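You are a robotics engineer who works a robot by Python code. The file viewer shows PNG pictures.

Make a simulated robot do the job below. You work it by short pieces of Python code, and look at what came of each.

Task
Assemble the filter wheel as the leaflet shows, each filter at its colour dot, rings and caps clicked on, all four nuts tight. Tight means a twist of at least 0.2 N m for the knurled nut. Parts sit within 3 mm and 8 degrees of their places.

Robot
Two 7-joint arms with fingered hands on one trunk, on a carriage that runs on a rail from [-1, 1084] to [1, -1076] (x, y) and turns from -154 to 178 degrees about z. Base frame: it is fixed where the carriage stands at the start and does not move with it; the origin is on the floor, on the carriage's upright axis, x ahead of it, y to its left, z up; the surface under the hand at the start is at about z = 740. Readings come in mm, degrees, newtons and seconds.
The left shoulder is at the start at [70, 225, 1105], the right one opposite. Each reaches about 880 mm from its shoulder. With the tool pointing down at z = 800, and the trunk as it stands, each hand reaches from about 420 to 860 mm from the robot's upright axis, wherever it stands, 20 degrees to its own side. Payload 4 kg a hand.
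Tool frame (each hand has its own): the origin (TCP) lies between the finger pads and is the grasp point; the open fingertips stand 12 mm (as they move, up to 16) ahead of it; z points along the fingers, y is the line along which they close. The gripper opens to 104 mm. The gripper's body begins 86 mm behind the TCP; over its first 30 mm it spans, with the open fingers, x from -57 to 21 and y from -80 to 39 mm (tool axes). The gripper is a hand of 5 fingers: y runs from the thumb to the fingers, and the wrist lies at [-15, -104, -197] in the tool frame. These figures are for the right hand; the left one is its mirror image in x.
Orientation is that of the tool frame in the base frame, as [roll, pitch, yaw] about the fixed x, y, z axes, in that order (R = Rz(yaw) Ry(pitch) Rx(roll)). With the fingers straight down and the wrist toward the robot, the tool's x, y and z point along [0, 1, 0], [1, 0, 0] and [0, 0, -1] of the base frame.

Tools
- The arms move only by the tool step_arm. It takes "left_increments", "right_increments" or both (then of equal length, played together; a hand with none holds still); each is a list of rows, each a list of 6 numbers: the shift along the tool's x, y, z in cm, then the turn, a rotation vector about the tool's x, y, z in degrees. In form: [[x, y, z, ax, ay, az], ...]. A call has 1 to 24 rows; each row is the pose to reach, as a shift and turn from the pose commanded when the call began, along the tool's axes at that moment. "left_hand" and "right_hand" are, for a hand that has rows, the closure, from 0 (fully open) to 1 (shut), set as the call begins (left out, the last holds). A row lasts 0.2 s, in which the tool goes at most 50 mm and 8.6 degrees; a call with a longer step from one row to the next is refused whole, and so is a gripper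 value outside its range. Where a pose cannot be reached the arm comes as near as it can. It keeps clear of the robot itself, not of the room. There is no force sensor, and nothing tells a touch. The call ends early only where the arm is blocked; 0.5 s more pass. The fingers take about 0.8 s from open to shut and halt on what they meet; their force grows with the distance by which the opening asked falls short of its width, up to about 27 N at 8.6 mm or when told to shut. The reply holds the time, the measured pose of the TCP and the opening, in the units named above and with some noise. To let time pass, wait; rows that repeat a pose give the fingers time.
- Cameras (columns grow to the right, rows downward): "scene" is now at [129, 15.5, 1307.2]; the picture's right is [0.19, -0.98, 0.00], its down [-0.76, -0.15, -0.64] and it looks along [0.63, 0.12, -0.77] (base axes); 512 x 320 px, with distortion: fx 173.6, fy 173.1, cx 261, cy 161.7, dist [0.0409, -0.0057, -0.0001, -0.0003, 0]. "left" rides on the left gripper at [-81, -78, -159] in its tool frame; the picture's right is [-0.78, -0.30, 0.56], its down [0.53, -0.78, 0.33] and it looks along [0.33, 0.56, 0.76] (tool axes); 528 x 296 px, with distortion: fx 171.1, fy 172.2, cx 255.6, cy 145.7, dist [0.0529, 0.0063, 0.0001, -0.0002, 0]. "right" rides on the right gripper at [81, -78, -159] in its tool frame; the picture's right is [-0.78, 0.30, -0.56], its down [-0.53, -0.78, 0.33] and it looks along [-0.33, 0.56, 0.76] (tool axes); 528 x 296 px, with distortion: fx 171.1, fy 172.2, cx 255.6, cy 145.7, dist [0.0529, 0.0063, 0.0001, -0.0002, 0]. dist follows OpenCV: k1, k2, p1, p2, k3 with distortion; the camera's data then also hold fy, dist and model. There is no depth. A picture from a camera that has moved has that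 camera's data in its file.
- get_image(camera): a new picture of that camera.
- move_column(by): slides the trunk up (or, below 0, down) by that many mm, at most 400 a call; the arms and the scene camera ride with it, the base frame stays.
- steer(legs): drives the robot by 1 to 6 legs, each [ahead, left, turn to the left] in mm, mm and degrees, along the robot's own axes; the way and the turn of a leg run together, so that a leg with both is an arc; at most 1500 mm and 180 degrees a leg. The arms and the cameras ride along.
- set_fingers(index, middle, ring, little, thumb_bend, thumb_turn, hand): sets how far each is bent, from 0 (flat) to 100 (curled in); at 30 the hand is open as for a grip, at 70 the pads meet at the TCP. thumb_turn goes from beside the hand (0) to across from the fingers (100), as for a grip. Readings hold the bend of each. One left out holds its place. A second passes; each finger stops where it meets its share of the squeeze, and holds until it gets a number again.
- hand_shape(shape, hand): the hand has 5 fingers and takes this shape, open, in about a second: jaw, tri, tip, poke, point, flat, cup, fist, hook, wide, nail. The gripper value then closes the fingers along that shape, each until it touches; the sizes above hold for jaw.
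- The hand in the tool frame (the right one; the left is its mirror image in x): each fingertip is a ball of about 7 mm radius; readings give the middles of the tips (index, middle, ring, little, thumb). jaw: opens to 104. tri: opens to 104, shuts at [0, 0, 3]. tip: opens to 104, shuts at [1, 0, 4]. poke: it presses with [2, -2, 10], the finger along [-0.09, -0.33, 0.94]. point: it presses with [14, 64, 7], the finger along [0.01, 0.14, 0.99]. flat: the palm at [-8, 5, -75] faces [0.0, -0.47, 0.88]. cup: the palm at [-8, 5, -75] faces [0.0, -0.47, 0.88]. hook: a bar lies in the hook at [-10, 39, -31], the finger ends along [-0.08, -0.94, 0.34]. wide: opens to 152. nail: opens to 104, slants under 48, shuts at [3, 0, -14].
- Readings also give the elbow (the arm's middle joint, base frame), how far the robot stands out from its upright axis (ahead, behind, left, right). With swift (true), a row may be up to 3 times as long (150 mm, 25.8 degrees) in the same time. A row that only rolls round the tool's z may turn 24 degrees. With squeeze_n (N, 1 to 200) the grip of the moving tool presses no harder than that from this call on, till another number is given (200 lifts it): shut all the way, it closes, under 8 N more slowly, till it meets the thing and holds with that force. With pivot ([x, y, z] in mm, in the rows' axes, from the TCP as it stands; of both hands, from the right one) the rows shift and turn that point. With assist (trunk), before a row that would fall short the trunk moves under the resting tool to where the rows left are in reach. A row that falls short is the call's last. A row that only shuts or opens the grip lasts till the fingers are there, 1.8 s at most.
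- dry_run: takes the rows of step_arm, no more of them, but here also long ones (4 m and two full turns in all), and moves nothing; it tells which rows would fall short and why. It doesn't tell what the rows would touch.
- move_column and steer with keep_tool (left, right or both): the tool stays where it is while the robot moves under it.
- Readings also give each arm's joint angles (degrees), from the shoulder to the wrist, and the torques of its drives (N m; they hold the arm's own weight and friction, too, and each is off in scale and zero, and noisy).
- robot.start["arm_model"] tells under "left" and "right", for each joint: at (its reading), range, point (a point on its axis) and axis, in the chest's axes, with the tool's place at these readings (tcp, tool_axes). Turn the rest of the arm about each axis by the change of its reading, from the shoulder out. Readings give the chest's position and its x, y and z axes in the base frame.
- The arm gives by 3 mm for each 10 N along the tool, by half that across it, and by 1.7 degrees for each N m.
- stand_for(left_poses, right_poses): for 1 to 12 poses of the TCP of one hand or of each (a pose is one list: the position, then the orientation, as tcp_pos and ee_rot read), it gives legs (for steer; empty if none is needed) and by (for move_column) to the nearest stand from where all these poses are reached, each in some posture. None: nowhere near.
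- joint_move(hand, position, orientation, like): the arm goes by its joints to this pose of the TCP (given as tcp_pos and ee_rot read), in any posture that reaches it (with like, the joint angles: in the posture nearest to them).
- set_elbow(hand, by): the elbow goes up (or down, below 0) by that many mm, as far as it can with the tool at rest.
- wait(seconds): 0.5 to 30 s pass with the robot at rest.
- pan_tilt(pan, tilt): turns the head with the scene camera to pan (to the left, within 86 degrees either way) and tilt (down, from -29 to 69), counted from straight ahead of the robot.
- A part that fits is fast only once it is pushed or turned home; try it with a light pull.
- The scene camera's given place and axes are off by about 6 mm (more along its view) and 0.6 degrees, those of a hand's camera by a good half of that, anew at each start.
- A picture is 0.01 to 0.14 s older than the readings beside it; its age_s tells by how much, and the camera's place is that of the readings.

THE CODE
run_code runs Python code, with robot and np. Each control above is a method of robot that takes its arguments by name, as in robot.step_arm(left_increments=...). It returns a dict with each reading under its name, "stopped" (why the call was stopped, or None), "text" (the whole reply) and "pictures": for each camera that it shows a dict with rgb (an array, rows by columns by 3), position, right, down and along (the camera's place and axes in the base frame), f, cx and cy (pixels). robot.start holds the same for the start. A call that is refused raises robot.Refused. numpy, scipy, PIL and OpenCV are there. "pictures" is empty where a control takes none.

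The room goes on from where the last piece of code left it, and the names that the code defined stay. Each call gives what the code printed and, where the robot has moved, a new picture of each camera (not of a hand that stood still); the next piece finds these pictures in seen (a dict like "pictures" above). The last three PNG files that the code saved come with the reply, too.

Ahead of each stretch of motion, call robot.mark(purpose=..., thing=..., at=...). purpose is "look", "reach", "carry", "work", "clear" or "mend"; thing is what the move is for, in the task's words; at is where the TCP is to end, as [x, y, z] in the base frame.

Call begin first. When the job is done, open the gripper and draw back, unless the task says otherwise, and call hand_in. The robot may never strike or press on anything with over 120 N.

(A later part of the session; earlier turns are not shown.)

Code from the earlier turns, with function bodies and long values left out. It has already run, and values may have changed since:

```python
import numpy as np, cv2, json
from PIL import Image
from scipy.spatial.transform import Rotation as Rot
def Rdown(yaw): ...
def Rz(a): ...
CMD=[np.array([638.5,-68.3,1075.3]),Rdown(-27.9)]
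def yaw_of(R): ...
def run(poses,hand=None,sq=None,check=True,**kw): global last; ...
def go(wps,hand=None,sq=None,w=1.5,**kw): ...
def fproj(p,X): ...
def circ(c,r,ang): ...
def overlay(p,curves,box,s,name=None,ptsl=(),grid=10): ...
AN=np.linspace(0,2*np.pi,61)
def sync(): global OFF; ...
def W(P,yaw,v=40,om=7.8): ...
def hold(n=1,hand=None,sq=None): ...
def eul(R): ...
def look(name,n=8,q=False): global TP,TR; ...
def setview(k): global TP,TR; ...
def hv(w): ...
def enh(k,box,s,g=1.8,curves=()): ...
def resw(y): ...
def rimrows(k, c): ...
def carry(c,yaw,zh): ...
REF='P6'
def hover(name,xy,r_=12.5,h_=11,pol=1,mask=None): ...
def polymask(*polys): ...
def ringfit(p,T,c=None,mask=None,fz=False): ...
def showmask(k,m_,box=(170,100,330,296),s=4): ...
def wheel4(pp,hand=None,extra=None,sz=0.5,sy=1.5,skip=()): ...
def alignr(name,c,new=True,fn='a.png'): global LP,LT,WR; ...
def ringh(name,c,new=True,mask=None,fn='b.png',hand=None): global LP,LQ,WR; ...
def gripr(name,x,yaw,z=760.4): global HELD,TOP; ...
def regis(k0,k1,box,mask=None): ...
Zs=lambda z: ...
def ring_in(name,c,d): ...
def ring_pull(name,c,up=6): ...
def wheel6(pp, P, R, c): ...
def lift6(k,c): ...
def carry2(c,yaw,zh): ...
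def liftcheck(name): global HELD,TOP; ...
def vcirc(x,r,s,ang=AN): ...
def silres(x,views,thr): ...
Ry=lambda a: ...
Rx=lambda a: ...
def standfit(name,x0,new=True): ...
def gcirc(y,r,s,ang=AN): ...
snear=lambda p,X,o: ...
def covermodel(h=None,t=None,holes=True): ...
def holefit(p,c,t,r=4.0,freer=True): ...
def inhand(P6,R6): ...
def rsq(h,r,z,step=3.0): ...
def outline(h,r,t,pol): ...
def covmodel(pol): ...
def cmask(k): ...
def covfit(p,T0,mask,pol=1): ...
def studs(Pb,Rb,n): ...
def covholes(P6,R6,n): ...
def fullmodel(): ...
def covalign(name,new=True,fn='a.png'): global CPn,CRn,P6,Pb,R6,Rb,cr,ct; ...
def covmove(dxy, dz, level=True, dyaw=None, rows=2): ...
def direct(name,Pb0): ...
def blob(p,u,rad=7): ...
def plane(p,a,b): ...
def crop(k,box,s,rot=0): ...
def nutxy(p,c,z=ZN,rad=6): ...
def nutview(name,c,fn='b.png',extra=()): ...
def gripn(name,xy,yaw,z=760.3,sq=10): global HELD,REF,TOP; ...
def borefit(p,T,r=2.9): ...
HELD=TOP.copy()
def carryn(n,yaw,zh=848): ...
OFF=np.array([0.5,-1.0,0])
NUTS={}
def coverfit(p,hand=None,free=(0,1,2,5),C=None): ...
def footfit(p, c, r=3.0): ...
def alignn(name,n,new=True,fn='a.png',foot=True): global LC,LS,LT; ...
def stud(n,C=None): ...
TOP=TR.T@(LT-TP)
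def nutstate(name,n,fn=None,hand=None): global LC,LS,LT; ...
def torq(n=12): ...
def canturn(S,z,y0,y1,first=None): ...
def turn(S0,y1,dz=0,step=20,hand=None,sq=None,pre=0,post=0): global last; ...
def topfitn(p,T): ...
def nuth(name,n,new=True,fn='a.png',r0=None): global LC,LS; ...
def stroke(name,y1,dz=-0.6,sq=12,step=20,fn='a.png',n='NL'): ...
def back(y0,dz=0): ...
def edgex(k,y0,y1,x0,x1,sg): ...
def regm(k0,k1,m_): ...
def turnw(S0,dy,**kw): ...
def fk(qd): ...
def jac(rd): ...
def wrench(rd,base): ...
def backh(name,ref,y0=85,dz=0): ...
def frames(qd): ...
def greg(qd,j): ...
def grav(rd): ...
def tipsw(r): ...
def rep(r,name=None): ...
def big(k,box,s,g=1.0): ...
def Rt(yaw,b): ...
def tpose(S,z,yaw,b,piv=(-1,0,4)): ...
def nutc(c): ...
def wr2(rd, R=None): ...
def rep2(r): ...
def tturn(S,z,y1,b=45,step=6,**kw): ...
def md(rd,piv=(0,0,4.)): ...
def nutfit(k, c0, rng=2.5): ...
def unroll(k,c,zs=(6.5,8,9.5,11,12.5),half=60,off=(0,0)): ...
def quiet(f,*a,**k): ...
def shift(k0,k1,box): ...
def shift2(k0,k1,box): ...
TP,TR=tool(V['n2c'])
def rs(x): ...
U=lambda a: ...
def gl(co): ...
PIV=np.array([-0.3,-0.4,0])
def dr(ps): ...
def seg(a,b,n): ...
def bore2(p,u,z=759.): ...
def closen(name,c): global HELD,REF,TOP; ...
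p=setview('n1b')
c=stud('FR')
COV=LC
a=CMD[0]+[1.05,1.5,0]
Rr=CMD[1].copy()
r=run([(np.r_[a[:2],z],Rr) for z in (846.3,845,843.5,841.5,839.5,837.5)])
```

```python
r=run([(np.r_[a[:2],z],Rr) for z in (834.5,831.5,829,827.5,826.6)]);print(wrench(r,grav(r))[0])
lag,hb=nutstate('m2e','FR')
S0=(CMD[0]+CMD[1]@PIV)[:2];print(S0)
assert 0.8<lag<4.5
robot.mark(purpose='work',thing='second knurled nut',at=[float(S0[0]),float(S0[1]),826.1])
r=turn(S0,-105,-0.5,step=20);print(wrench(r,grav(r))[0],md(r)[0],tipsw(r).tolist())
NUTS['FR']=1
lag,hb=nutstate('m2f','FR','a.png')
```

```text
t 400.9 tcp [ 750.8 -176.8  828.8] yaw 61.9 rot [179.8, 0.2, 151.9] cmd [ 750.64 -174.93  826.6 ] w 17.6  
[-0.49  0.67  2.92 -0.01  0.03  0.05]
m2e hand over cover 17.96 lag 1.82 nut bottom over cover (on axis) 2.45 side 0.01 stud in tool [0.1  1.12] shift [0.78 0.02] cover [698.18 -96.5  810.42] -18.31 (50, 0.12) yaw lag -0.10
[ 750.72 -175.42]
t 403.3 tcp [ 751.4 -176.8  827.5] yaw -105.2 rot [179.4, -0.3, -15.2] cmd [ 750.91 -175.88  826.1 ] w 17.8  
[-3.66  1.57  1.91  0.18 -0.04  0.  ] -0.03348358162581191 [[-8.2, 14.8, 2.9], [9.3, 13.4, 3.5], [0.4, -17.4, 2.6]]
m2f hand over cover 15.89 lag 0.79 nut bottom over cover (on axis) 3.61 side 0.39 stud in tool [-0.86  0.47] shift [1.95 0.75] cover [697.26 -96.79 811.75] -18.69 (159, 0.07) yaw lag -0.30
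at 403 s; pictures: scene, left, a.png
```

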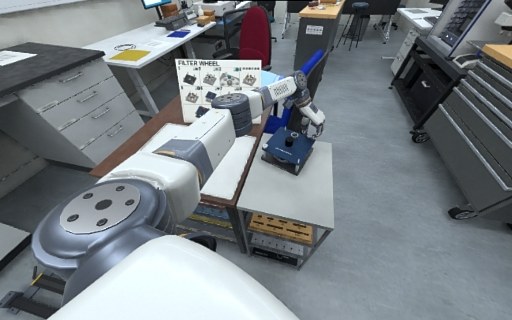

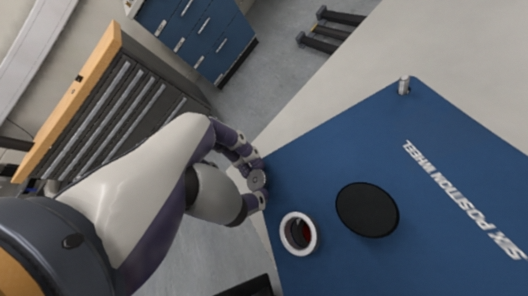

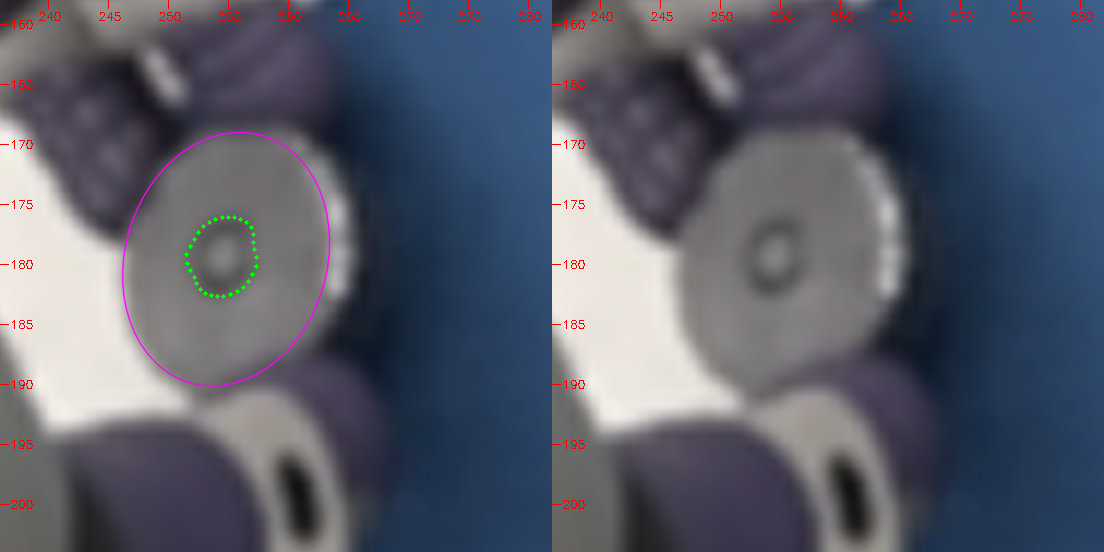

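```python
robot.mark(purpose='work',thing='second knurled nut',at=[float(S0[0]),float(S0[1]),848.])
s=CMD[0].copy()
ps=[(s,CMD[1].copy()),(s+[0,0,5],Rdown(-103))]+[(np.r_[s[:2],z],Rdown(y)) for z,y in ((839,-97),(845,-89),(848,-81),(849,-73),(849,-65),(849,-60))]
r=run(ps,hand=hv(30),sq=200)
r=robot.hand_shape(shape='poke',hand='left');last=r;print(r['left_bend'],r['left_fingertips'])
p=look('m2g',10);P,R,i2,e2=coverfit(p);print(P,eul(R),i2)
c=stud('FR',(P,R));T,i,e=borefit(p,c+[0,0,16.6]);print(c,T,i)
ft=np.array(r['left_fingertips'])[0];q=dict(p);q['rgb']=np.clip(p['rgb']*1.4,0,255).astype(np.uint8)
Image.fromarray(overlay(q,[circ(c+[0,0,16.6],11.4,AN),circ(TP+TR@ft,7,AN)],(220,130,300,210),10,None,[],5)).save('a.png')
```

```text
t 405.9 tcp [ 750.5 -176.1  850. ] yaw -60.2 rot [-179.9, -0.1, 29.8] cmd [ 750.91 -175.88  849.  ] w 32.1  
[70.0, 90.0, 92.0, 92.0, 100.0, 92.0] [[-1.4, 3.2, 3.3], [8.5, -3.9, -41.8], [24.9, -7.6, -51.4], [38.6, -7.5, -56.9], [-12.0, -0.2, -37.1]]
m2g true [ 750.29 -176.42  849.68] yaw -60.35 tilt [0.15 0.07] true-cmd [-0.61 -0.53  0.68] dz 0.74
[697.26 -98.24 811.88] [  0.     0.   -18.56] (136, 0.117)
[ 750.44 -177.38  811.88] [ 749.77 -179.27  828.48] ((4, 0.01), np.float64(5.0))
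at 408 s; pictures: scene, left, a.png
```

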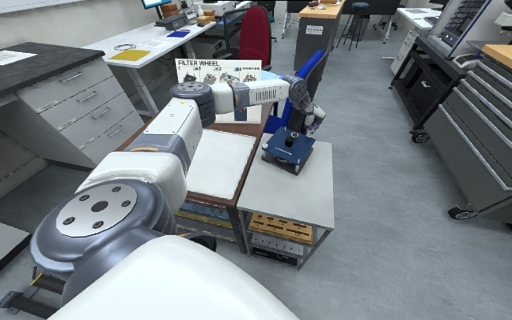

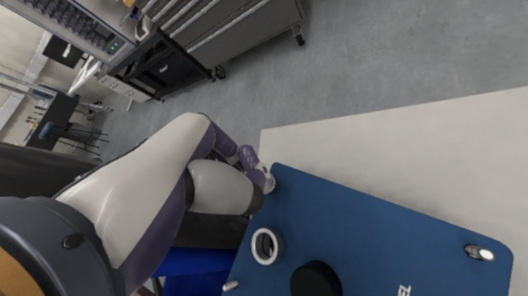

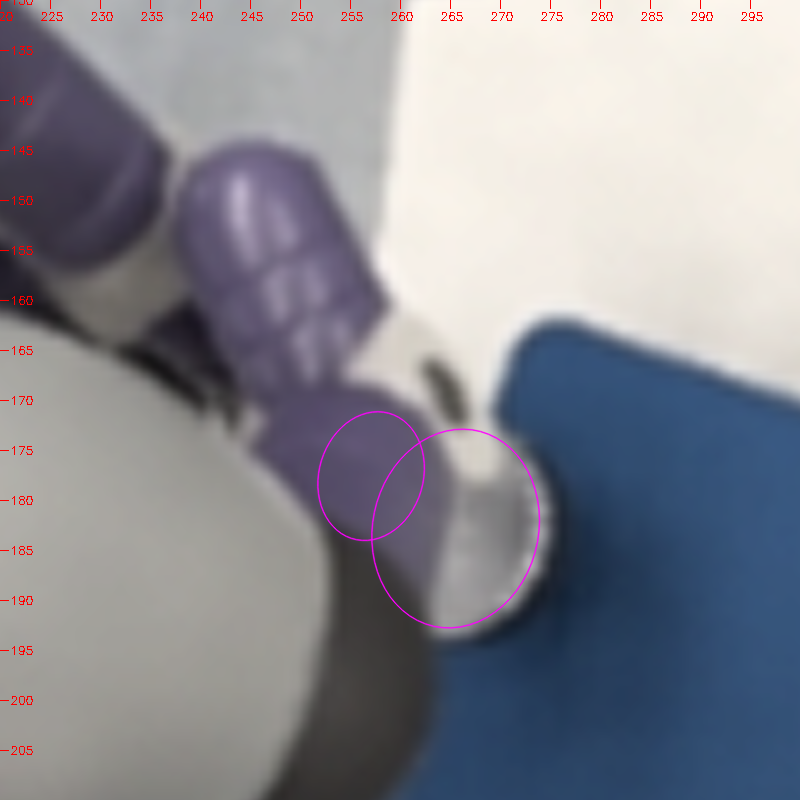

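```python
FB=np.array([-1.2,2.0,4.9])
def Rp(yaw,t=19):return Rdown(yaw)@Rot.from_euler('x',-t,degrees=True).as_matrix()
print(Rp(-60)@[0.09,-0.33,0.94])
def fpose(S,a,rad,z,R):return np.r_[S[:2],z]+rad*U(a)-R@FB,R
SN=np.array([751.3,-176.2]);RP=Rp(-60)
def orbit(S,a0,a1,rad,z,R,step=30):
    n=int(np.ceil(abs(a1-a0)/step-1e-6));return [fpose(S,a,rad,z,R) for a in np.linspace(a0,a1,n+1)[1:]]
def rep3(r,a):
    w=wrench(r,grav(r))[0];F=CMD[1]@w[:3];print('t',r['time_s'],'push inward %.1f along %.1f down %.1f'%(-F@U(a),F@U(a-90),-F[2]),'tip',r['left_fingertips'][0],'lag',(np.array(r['left_tcp_pos'])-CMD[0]).round(1))
ps=[fpose(SN,120,8,843,Rp(-60,6)),fpose(SN,120,18,840,Rp(-60,13)),fpose(SN,115,23,832,RP),fpose(SN,105,23,824,RP),fpose(SN,85,20,822.5,RP),fpose(SN,60,16,822.5,RP)]+orbit(SN,60,-330,15.5,822.5,RP)
robot.mark(purpose='work',thing='second knurled nut',at=[float(x) for x in ps[-1][0]])
r=run(ps);rep3(r,30)
p=look('m2h',10)
Image.fromarray(enh('m2h',(220,130,300,210),10,1.4)).save('a.png')
```

```text
[ 0.07  0.05 -1.  ]
t 411.9 tcp [ 765.1 -161.2  827.2] yaw -59.8 rot [160.9, 0.0, 30.2] cmd [ 764.02 -164.83  826.48] w 0.0  
t 411.9 push inward 2.6 along 3.1 down 0.1 tip [-2.1, -0.5, 3.2] lag [1.1 3.6 0.7]
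m2h true [ 765.73 -162.92  827.  ] yaw -59.80 tilt [  9.51 -16.26] true-cmd [1.71 1.91 0.51] dz 0.48
at 412 s; pictures: scene, left, a.png
```

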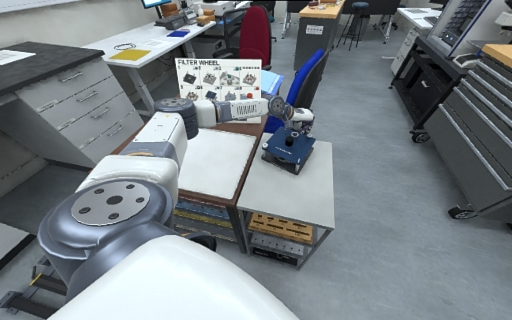

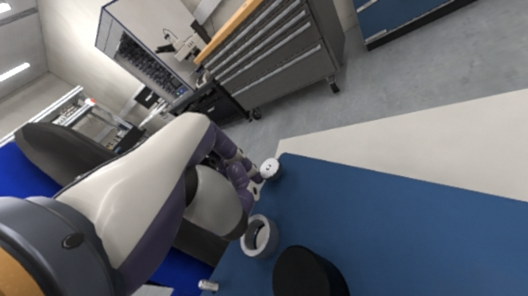

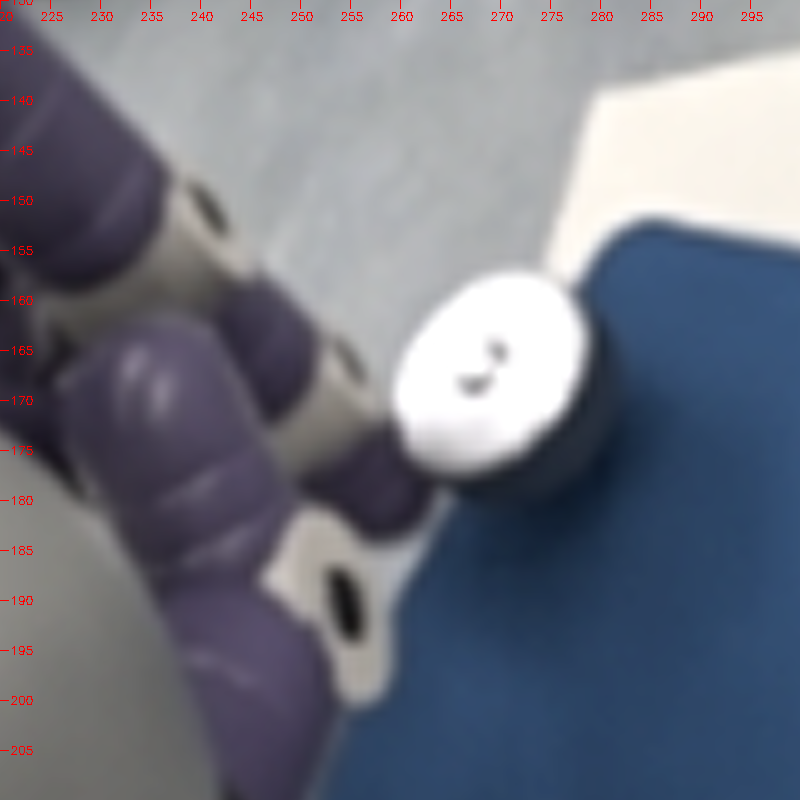

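```python
print(r['left_fingertips'],r['left_bend'])
FB=np.array([-1.6,-0.3,4.8])
r=run(orbit(SN,30,-690,15.8,822.0,RP));rep3(r,30)
p=look('m2i',10)
Image.fromarray(np.hstack([enh(k,(250,145,295,190),14,1.1) for k in ('m2h','m2i')])).save('a.png')
print('nut',shift2('m2h','m2i',(260,156,281,179)),'cover corner',shift2('m2h','m2i',(277,146,300,158)),'port',shift2('m2h','m2i',(245,216,280,258)))
c=np.r_[SN,825];print('px per mm of height',fproj(p,c+[0,0,1])-fproj(p,c))
```

```text
[[-2.1, -0.5, 3.2], [9.1, -4.2, -47.4], [25.1, -6.5, -54.9], [37.2, -7.7, -62.6], [-6.1, -4.0, -40.6]] [71.0, 93.0, 95.0, 96.0, 100.0, 100.0]
t 417.4 tcp [ 765.9 -164.5  827. ] yaw -59.9 rot [160.9, 0.0, 30.1] cmd [ 765.73 -166.39  826.64] w 0.0  
t 417.4 push inward 3.1 along 3.5 down -0.3 tip [-3.4, -2.9, 1.9] lag [0.2 1.9 0.4]
m2i true [ 766.59 -163.57  826.53] yaw -60.06 tilt [  9.37 -16.11] true-cmd [ 0.86  2.83 -0.11] dz 1.10
nut [0.32 1.61] cover corner [-0.08  0.73] port [0.16 2.2 ]
px per mm of height [[-0.55 -0.47]]
at 417 s; pictures: scene, a.png
```

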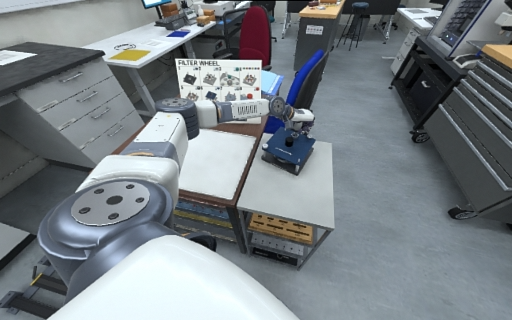

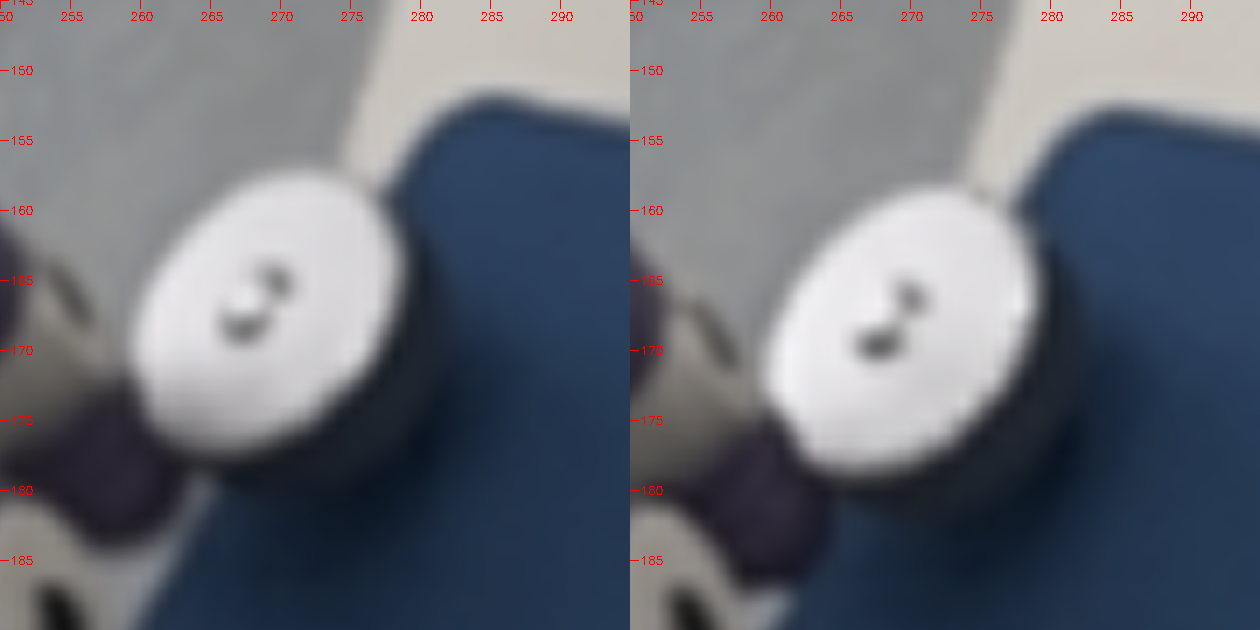

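```python
def travel(xy,yaw,zh=790,zc=868,out=None,n=None):
    s=CMD[0].copy();Ra=CMD[1].copy();tg=np.r_[xy,0]-Rdown(yaw)@[0,1.3,0]
    o=np.zeros(3) if out is None else out
    d=tg-np.r_[s[:2],0];L=np.linalg.norm(d)
    f=next((f for f in np.linspace(0,1,50) if np.abs(COV[1].T@(s+d*f-COV[0]))[:2].max()>87+45),1.0);f=min(max(f,0.45),0.8)
    ra=Rot.from_matrix(Ra);dv=(ra.inv()*Rot.from_matrix(Rdown(yaw))).as_rotvec();Rf=lambda g:(ra*Rot.from_rotvec(dv*g)).as_matrix()
    wp=[(s+o+[0,0,3],Ra,8),(s+o+[0,0,22],Ra,18),(np.r_[(s+o+d*0.04)[:2],zc],Rf(0.06),32),(np.r_[(s+d*f)[:2],zc],Rf(f),44),W(tg+[0,0,zh+25],yaw,44),W(tg+[0,0,zh],yaw,18)]
    return go(wp)
xy=np.array([528.5,423.5]);yaw=20
robot.mark(purpose='reach',thing='third knurled nut',at=[528.5,423.5,760.])
OFF[:]=[0.5,-1,0]
r=travel(xy,yaw,zh=787,out=6*U(30))
r=robot.hand_shape(shape='tri',hand='left');last=r
p=look('m3');sync();c=np.r_[xy,759.];print(fproj(p,c));nutview('m3',c,'c.png')
```

```text
t 421.7 tcp [526.3 424.8 787. ] yaw 20.1 rot [-179.8, 0.2, 110.1] cmd [526.78 424.06 787.  ] w 0.0  
m3 true [526.74 424.56 787.25] yaw 19.97 tilt [-0.08 -0.18] true-cmd [-0.04  0.5   0.25] dz 0.34
[[268.88 182.82]]
at 423 s; pictures: scene, left, c.png
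```

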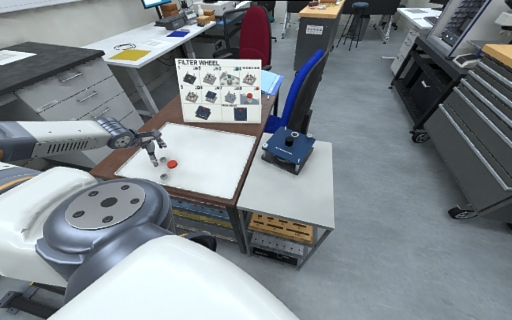

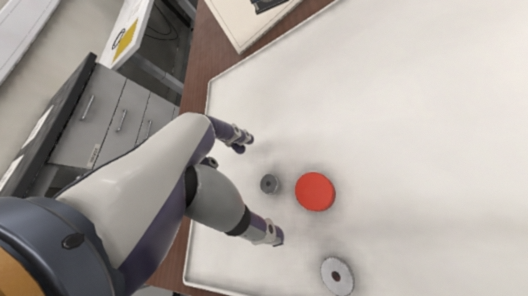

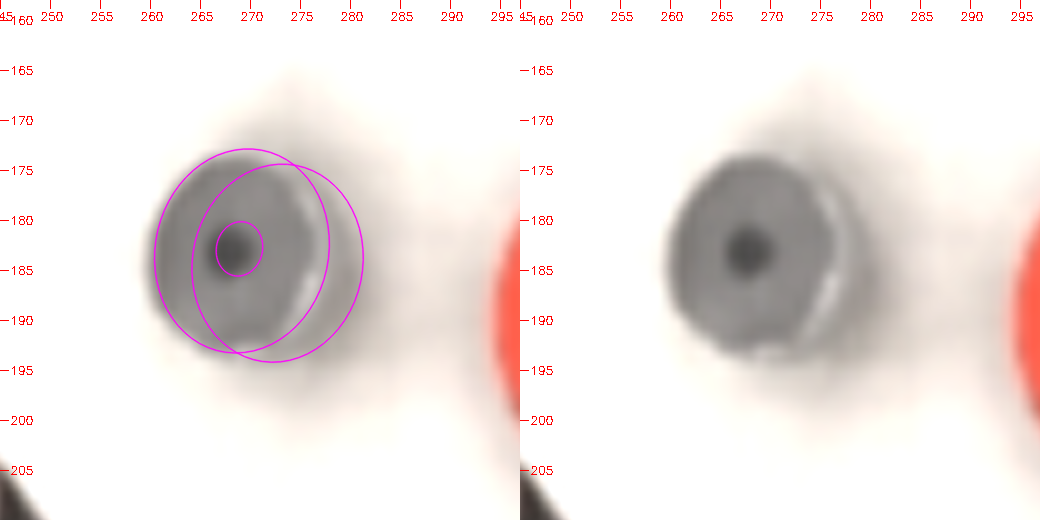

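```python
def downn(c,yaw,z=760.3,w=37,oy=1.8,ox=0.3):
    tg=np.array([c[0],c[1],0.])-Rdown(yaw)@[ox,oy,0];yw=yaw+(yaw_of(CMD[1])-yaw_of(TR))
    a=tg-np.r_[OFF[:2],0]
    return run([(a+[0,0,zz],Rdown(yw)) for zz in (CMD[0][2]-3,z+17,z+10,z+4,z-0.5)],hand=hv(w),sq=200)
c,i,e=bore2(p,(267.7,183.3));print(c,i,TR.T@(c-TP))
r=downn(c,yaw)
p=look('m3a',8,q=True);c,i,e=borefit(p,c);print(c,i,TR.T@(c-TP));t=TR.T@(c-TP)
assert abs(t[0])<2.5 and abs(t[1]-1.5)<3
closen('m3b',c)
```

```text
[528.28 424.95 759.  ] ((32, 0.07), np.float64(2.99)) [-0.09  1.65 28.25]
t 424.2 tcp [527.  424.2 759.3] yaw 19.9 rot [-179.8, 0.1, 109.9] cmd [526.73 423.55 759.8 ] w 36.6  
[529.81 424.64 759.  ] ((32, 0.12), np.float64(2.81)) [0.32 4.07 0.37]
t 426.0 tcp [527.2 424.3 759.5] yaw 19.9 rot [-179.8, 0.1, 109.9] cmd [526.73 423.55 759.8 ] w 17.2  
[[-9.1, 14.4, 3.9], [8.1, 15.5, 4.3], [-0.2, -17.3, 2.6]]
m3b true [526.29 423.08 759.58] yaw 19.90 tilt [-0.14 -0.12] true-cmd [-0.44 -0.47 -0.22] dz -0.19
nut [527.61 424.54 759.01] ((32, 0.11), np.float64(2.76)) in tool [0.93 1.73 0.57] [[254.31 179.21]]
at 426 s; pictures: scene, left, c.png
```

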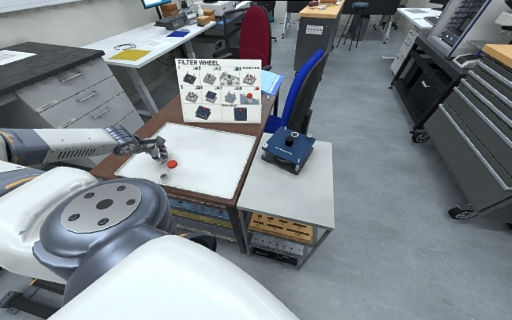

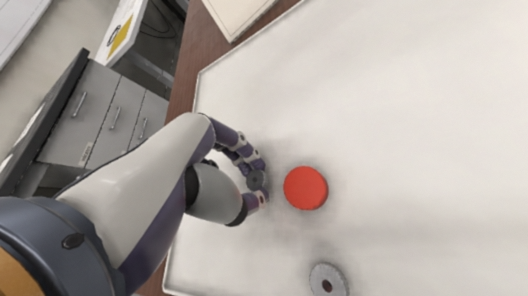

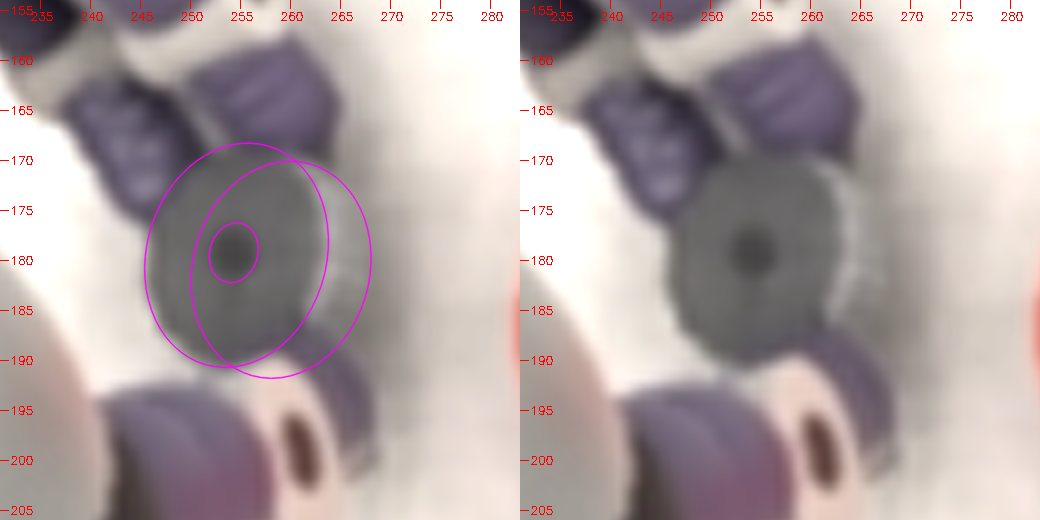

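```python
def retop(z):
    global TOP,HELD
    o=TR.T@(p['position']-TP);v=TOP-o;TOP=o+v*(z-o[2])/v[2];HELD=TOP.copy();print(TOP)
p=setview('m3b');retop(1.1)
COV=(np.array([698.6,-96.7,810.6]),Rz(-18.4));OFF[:]=[0.5,-1,0]
c=stud('FL');robot.mark(purpose='carry',thing='third knurled nut',at=[float(c[0]),float(c[1]),829.])
r=carryn('FL',62,zh=847.5)
d1,d2=alignn('m3c','FL')
```

```text
[1.22 2.   1.1 ]
t 430.0 tcp [787.2 -68.7 847.1] yaw 61.8 rot [179.8, -0.2, 151.8] cmd [788.03 -67.94 847.5 ] w 16.9  
m3c true [787.51 -68.55 847.04] yaw 61.77 tilt [-0.08  0.29] true-cmd [-0.52 -0.61 -0.46] dz 0.14
in-hand shift [0.38 0.05 0.  ] ((32, 0.03), np.float64(2.9)) cover [698.05 -96.18 810.57] -18.54 (94, 0.076) 
 by cover: stud-bore [ 0.84 -0.32] in tool [-1.02 -0.02] nut bottom over cover 21.38
 by foot: stud-bore [ 1.44 -0.15] in tool [-1.47  0.41] (31, 0.17)
at 430 s; pictures: scene, left, a.png
```

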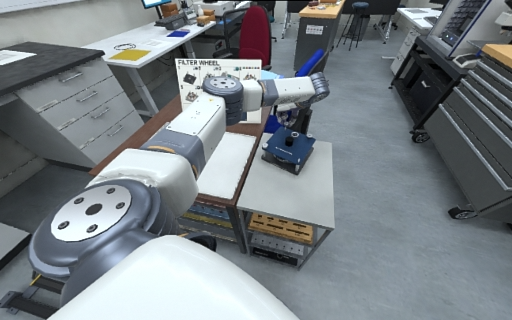

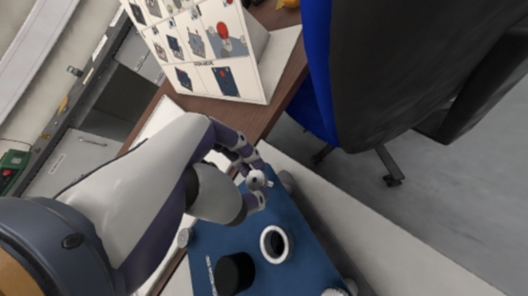

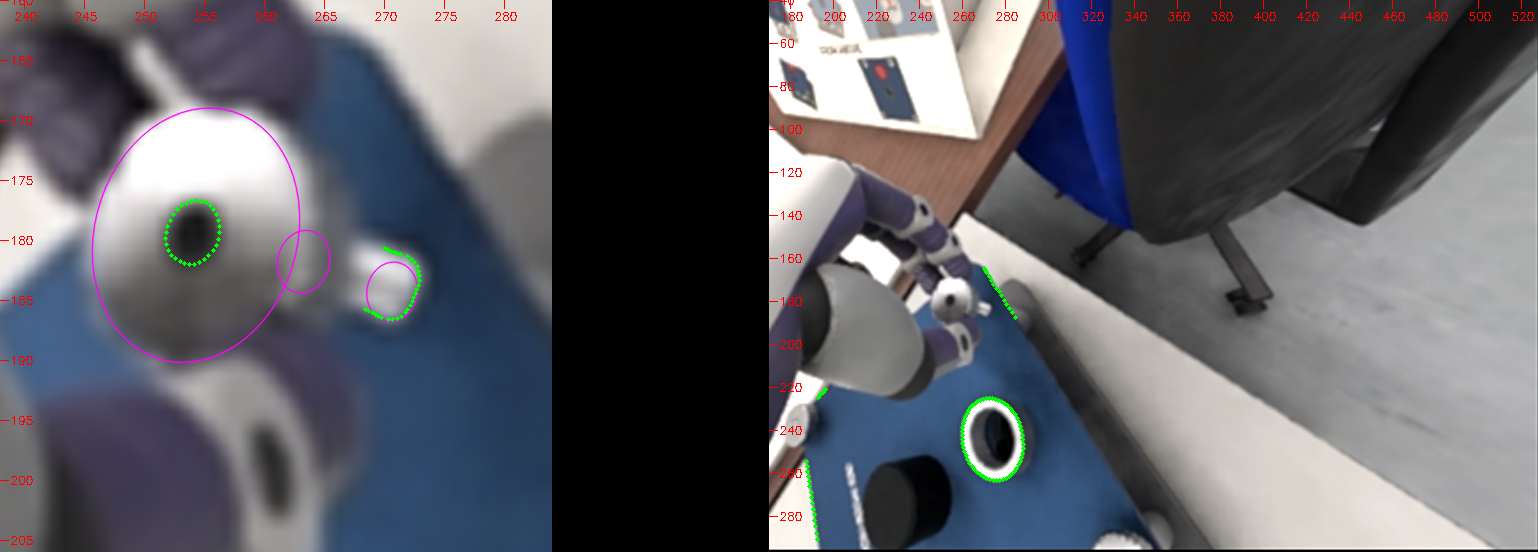

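```python
COV=LC
a=CMD[0]+[1.0,0.25,0];Rr=CMD[1].copy()
r=run([(np.r_[a[:2],z],Rr) for z in (846,844.7,843.2,841.3,839.3,837.3)]);w=wrench(r,grav(r))[0];print(w)
lag,hb=nutstate('m3d','FL','a.png')
assert w[2]<2.5 and lag<1.6
r=run([(np.r_[a[:2],z],Rr) for z in (834.3,831.2,828.6,827.1,826.2)]);print(wrench(r,grav(r))[0])
lag,hb=nutstate('m3e','FL','a.png')
S0=(CMD[0]+CMD[1]@PIV)[:2];print(S0)
```

```text
t 431.5 tcp [789.3 -68.6 837.6] yaw 61.8 rot [179.8, -0.3, 151.8] cmd [789.03 -67.69 837.3 ] w 16.8  
[-0.9  -0.08 -0.24 -0.02  0.04 -0.06]
m3d hand over cover 26.82 lag -0.13 nut bottom over cover (on axis) 12.88 side 0.50 stud in tool [1.17 1.15] shift [0.31 0.17] cover [699.2  -96.71 810.13] -18.81 (87, 0.087) yaw lag -0.16
t 432.7 tcp [788.7 -67.9 827.4] yaw 61.8 rot [179.8, -0.2, 151.8] cmd [789.03 -67.69 826.2 ] w 17.5  
[-1.19 -0.56  2.94  0.07 -0.07 -0.02]
m3e hand over cover 17.19 lag 1.16 nut bottom over cover (on axis) 4.10 side 0.45 stud in tool [1.01 0.71] shift [0.6  0.12] cover [698.03 -96.49 809.68] -18.95 (83, 0.087) yaw lag -0.29
[789.1  -68.18]
at 433 s; pictures: scene, left, a.png
```

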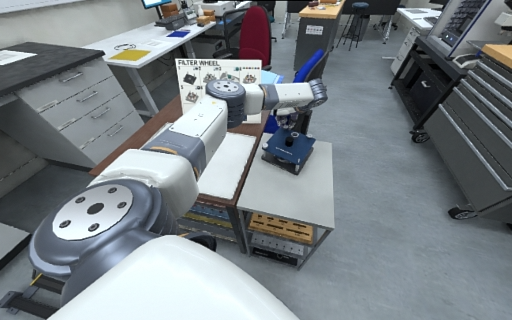

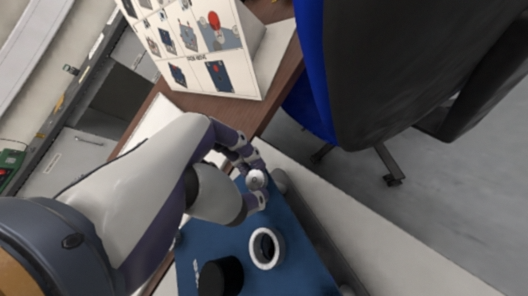

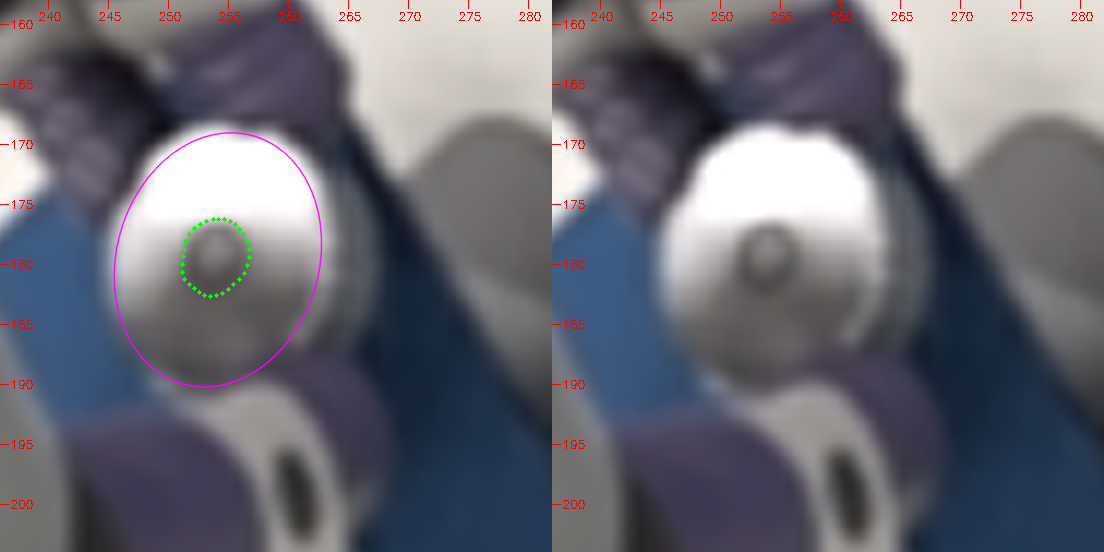

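```python
robot.mark(purpose='work',thing='third knurled nut',at=[float(S0[0]),float(S0[1]),825.8])
r=turn(S0,-80,-0.4,step=20);w=wrench(r,grav(r))[0];print(w,md(r)[0],tipsw(r).tolist())
NUTS['FL']=1
lag,hb=nutstate('m3f','FL','a.png')
SN=S0-(CMD[1]@np.r_[w[:2],0])[:2]*0.25;print(SN)
s=CMD[0].copy()
ps=[(s,CMD[1].copy()),(s+[0,0,5],Rdown(-79))]+[(np.r_[s[:2],z],Rdown(y)) for z,y in ((839,-74),(846,-67),(849,-60))]
r=run(ps,hand=hv(30),sq=200)
r=robot.hand_shape(shape='poke',hand='left');last=r;print(r['left_bend'],r['left_fingertips'])
p=look('m3g',10);P,R,i2,e2=coverfit(p);print(P,eul(R),i2)
c=stud('FL',(P,R));print(c,'in commanded frame',c-(TP-CMD[0]))
q=dict(p);q['rgb']=np.clip(p['rgb']*1.4,0,255).astype(np.uint8)
Image.fromarray(overlay(q,[circ(c+[0,0,16.6],11.4,AN)],(220,130,300,210),8,None,[],5)).save('b.png')
```

```text
t 434.8 tcp [788.5 -68.2 826.9] yaw -79.9 rot [180.0, -0.3, 10.1] cmd [789.47 -68.52 825.8 ] w 17.7  
[ 3.43  3.2   1.33 -0.06 -0.08  0.14] 0.0989607447953275 [[-8.7, 13.2, 2.8], [8.5, 14.8, 2.5], [-1.8, -19.0, 2.8]]
m3f hand over cover 15.07 lag 0.21 nut bottom over cover (on axis) 2.81 side 0.34 stud in tool [-0.96 -0.73] shift [-0.31 -1.58] cover [698.45 -96.04 811.59] -18.79 (227, 0.09) yaw lag -0.02
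[788.12 -67.54]
t 437.0 tcp [790.1 -67.8 848.9] yaw -60.0 rot [-180.0, -0.1, 30.0] cmd [789.47 -68.52 849.  ] w 29.9  
[67.0, 92.0, 93.0, 92.0, 100.0, 96.0] [[-1.6, 7.2, 5.1], [9.0, -2.9, -45.0], [25.2, -7.0, -52.1], [38.8, -9.6, -55.3], [-9.9, 0.8, -38.3]]
m3g true [790.44 -68.69 849.46] yaw -60.26 tilt [0.33 0.02] true-cmd [ 0.97 -0.17  0.46] dz -1.06
[698.94 -96.94 812.15] [  0.    0.  -18.6] (191, 0.083)
[788.84 -67.16 812.15] in commanded frame [787.87 -66.99 811.7 ]
at 439 s; pictures: scene, left, a.png, b.png
```

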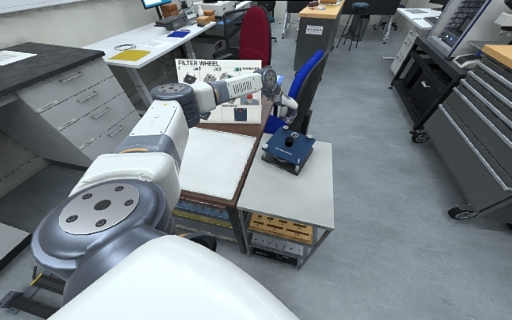

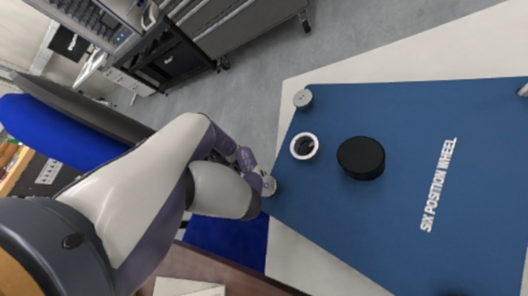

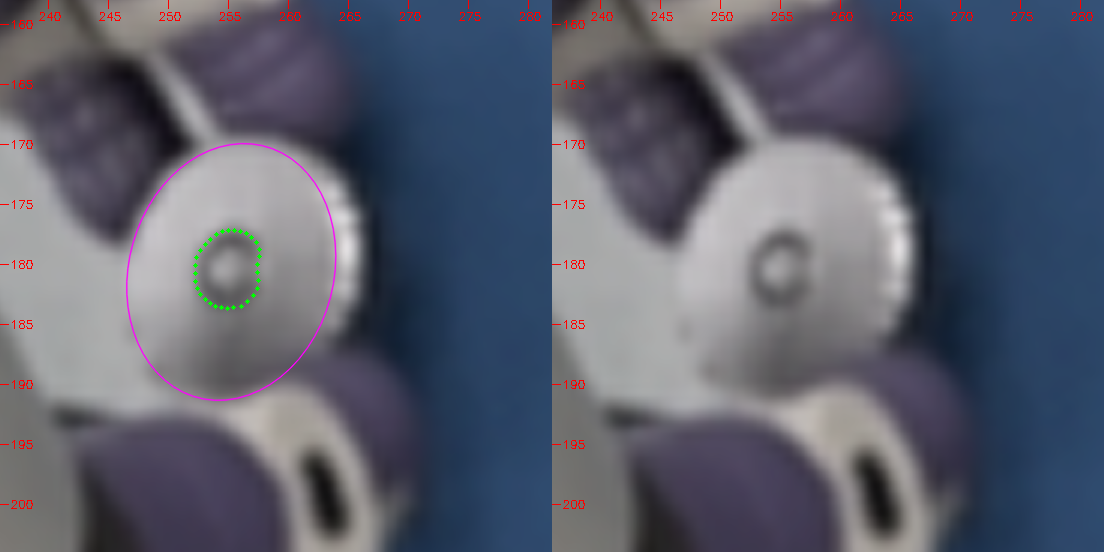

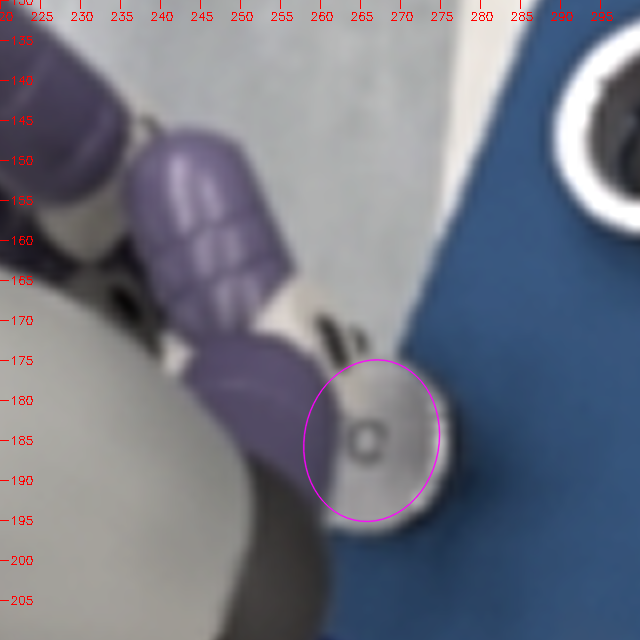

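```python
SN=np.array([788.3,-67.5])
def spin(SN,yaw=-60,rounds=3):
    RP=Rp(yaw);a=yaw+180
    ps=[fpose(SN,a,9,843,Rp(yaw,6)),fpose(SN,a,20,840,Rp(yaw,13)),fpose(SN,a-5,27,832,RP),fpose(SN,a-15,26,824,RP),fpose(SN,a-35,21,822.5,RP),fpose(SN,a-60,16.5,822.5,RP)]+orbit(SN,a-60,a-450,15.8,822.5,RP)
    robot.mark(purpose='work',thing='knurled nut',at=[float(x) for x in ps[-1][0]])
    r=run(ps);rep3(r,a-90);return r
r=spin(SN);p=look('m3h',10)
r=run(orbit(SN,30,-690,15.8,822.0,RP));rep3(r,30)
p=look('m3i',10)
Image.fromarray(np.hstack([enh(k,(250,145,295,190),14,1.1) for k in ('m3h','m3i')])).save('a.png')
print('nut',shift2('m3h','m3i',(260,156,281,179)))
```

```text
t 442.9 tcp [804.6 -52.9 828.2] yaw -60.1 rot [161.2, -0.1, 29.9] cmd [802.73 -57.69 827.14] w 0.0  
t 442.9 push inward 3.7 along 3.5 down -0.1 tip [-2.9, -4.2, 0.5] lag [1.9 4.8 1.1]
m3h true [804.83 -56.04 827.81] yaw -60.22 tilt [  9.37 -15.96] true-cmd [2.1  1.65 0.67] dz 0.92
t 448.7 tcp [803.1 -53.3 824.8] yaw -60.1 rot [161.2, -0.1, 29.9] cmd [802.73 -57.69 826.64] w 0.0  
t 448.7 push inward 4.6 along 2.9 down -1.2 tip [-2.1, -1.2, 3.0] lag [ 0.4  4.4 -1.8]
m3i true [804.67 -53.77 824.87] yaw -60.00 tilt [  9.35 -15.95] true-cmd [ 1.94  3.92 -1.76] dz -0.17
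nut [-0.16 -0.3 ]
at 449 s; pictures: scene, left, a.png
```

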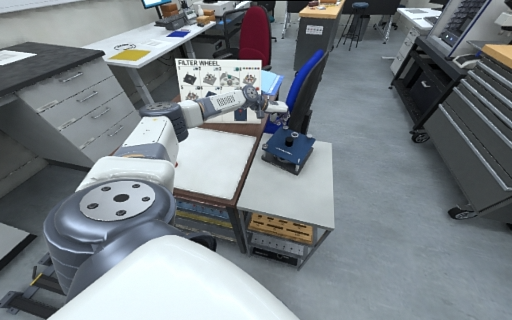

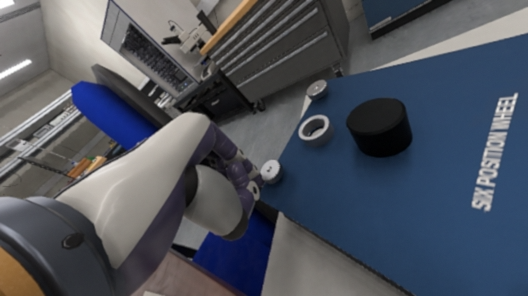

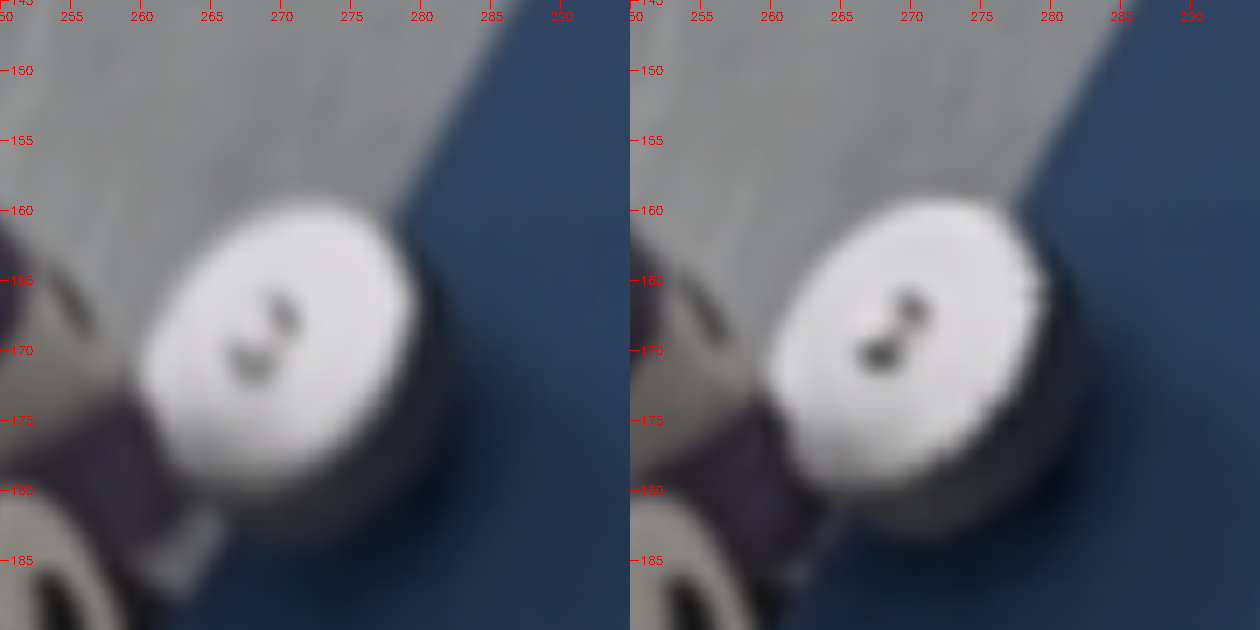

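```python
xy=np.array([447.,365.]);yaw=62
robot.mark(purpose='reach',thing='fourth knurled nut',at=[447.,365.,760.])
OFF[:]=[0.5,-1,0]
r=travel(xy,yaw,zh=787,out=7*U(30))
r=robot.hand_shape(shape='tri',hand='left');last=r
p=look('m4');sync();c=np.r_[xy,759.];print(fproj(p,c));nutview('m4',c,'c.png')
```

```text
t 453.6 tcp [444.9 365.3 788.2] yaw 62.0 rot [179.9, 0.0, 152.0] cmd [445.89 364.85 787.  ] w 0.0  
m4 true [446.3  363.99 788.02] yaw 61.89 tilt [0.03 0.12] true-cmd [ 0.41 -0.86  1.02] dz 0.42
[[268.34 183.61]]
at 455 s; pictures: scene, left, c.png
```

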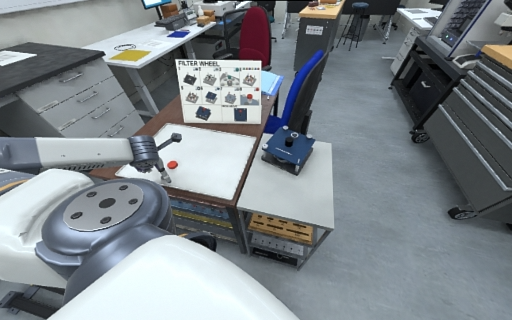

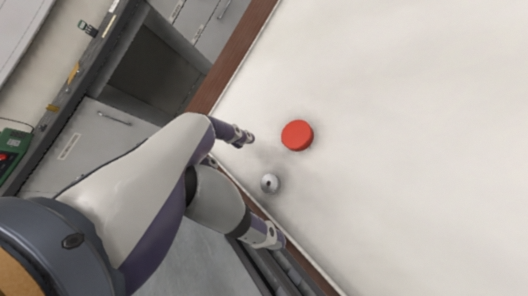

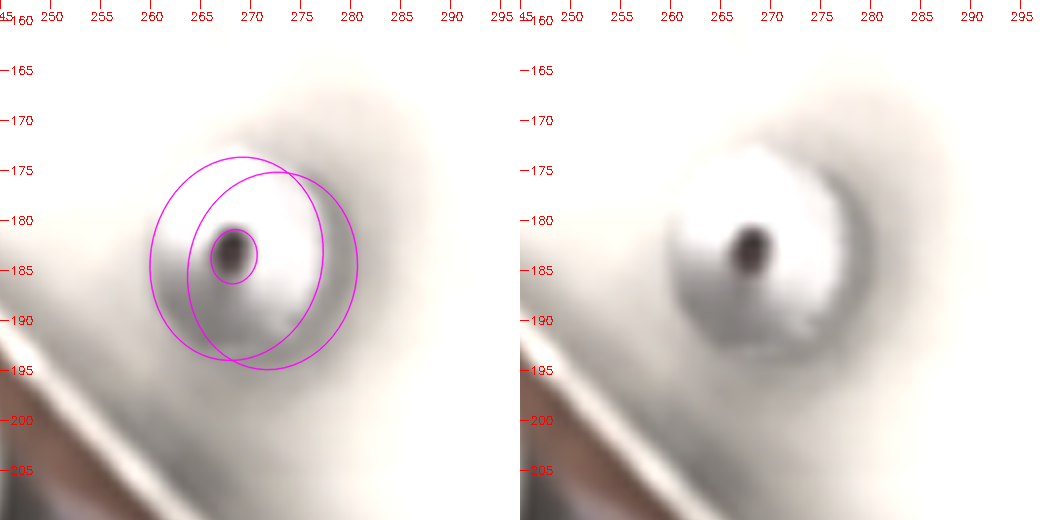

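```python
c,i,e=bore2(p,(268.1,183.1));print(c,i,TR.T@(c-TP))
r=downn(c,yaw,z=760.0)
p=look('m4a',8,q=True);c,i,e=borefit(p,c);print(c,i,TR.T@(c-TP));t=TR.T@(c-TP)
assert abs(t[0])<2.5 and abs(t[1]-1.5)<3
closen('m4b',c)
```

```text
[447.49 365.8  759.  ] ((32, 0.06), np.float64(2.79)) [-0.21  2.1  29.02]
t 458.3 tcp [447.8 365.  761.1] yaw 61.9 rot [179.9, 0.1, 151.9] cmd [446.5  364.93 759.5 ] w 33.3  
[446.5  365.95 759.  ] ((32, 0.07), np.float64(2.93)) [1.44 1.94 2.02]
t 460.3 tcp [447.4 365.1 761.1] yaw 61.9 rot [179.9, 0.1, 151.9] cmd [446.5  364.93 759.5 ] w 21.5  
[[-7.9, 4.6, 2.2], [8.7, 21.2, 3.7], [-1.0, -16.2, 2.8]]
m4b true [446.51 363.72 760.98] yaw 61.84 tilt [0.04 0.12] true-cmd [ 0.01 -1.22  1.48] dz 0.29
nut [440.29 363.95 759.  ] ((15, 0.05), np.float64(3.93)) in tool [ 5.6  -2.73  1.98] [[252.9  185.17]]
at 460 s; pictures: scene, left, c.png
```

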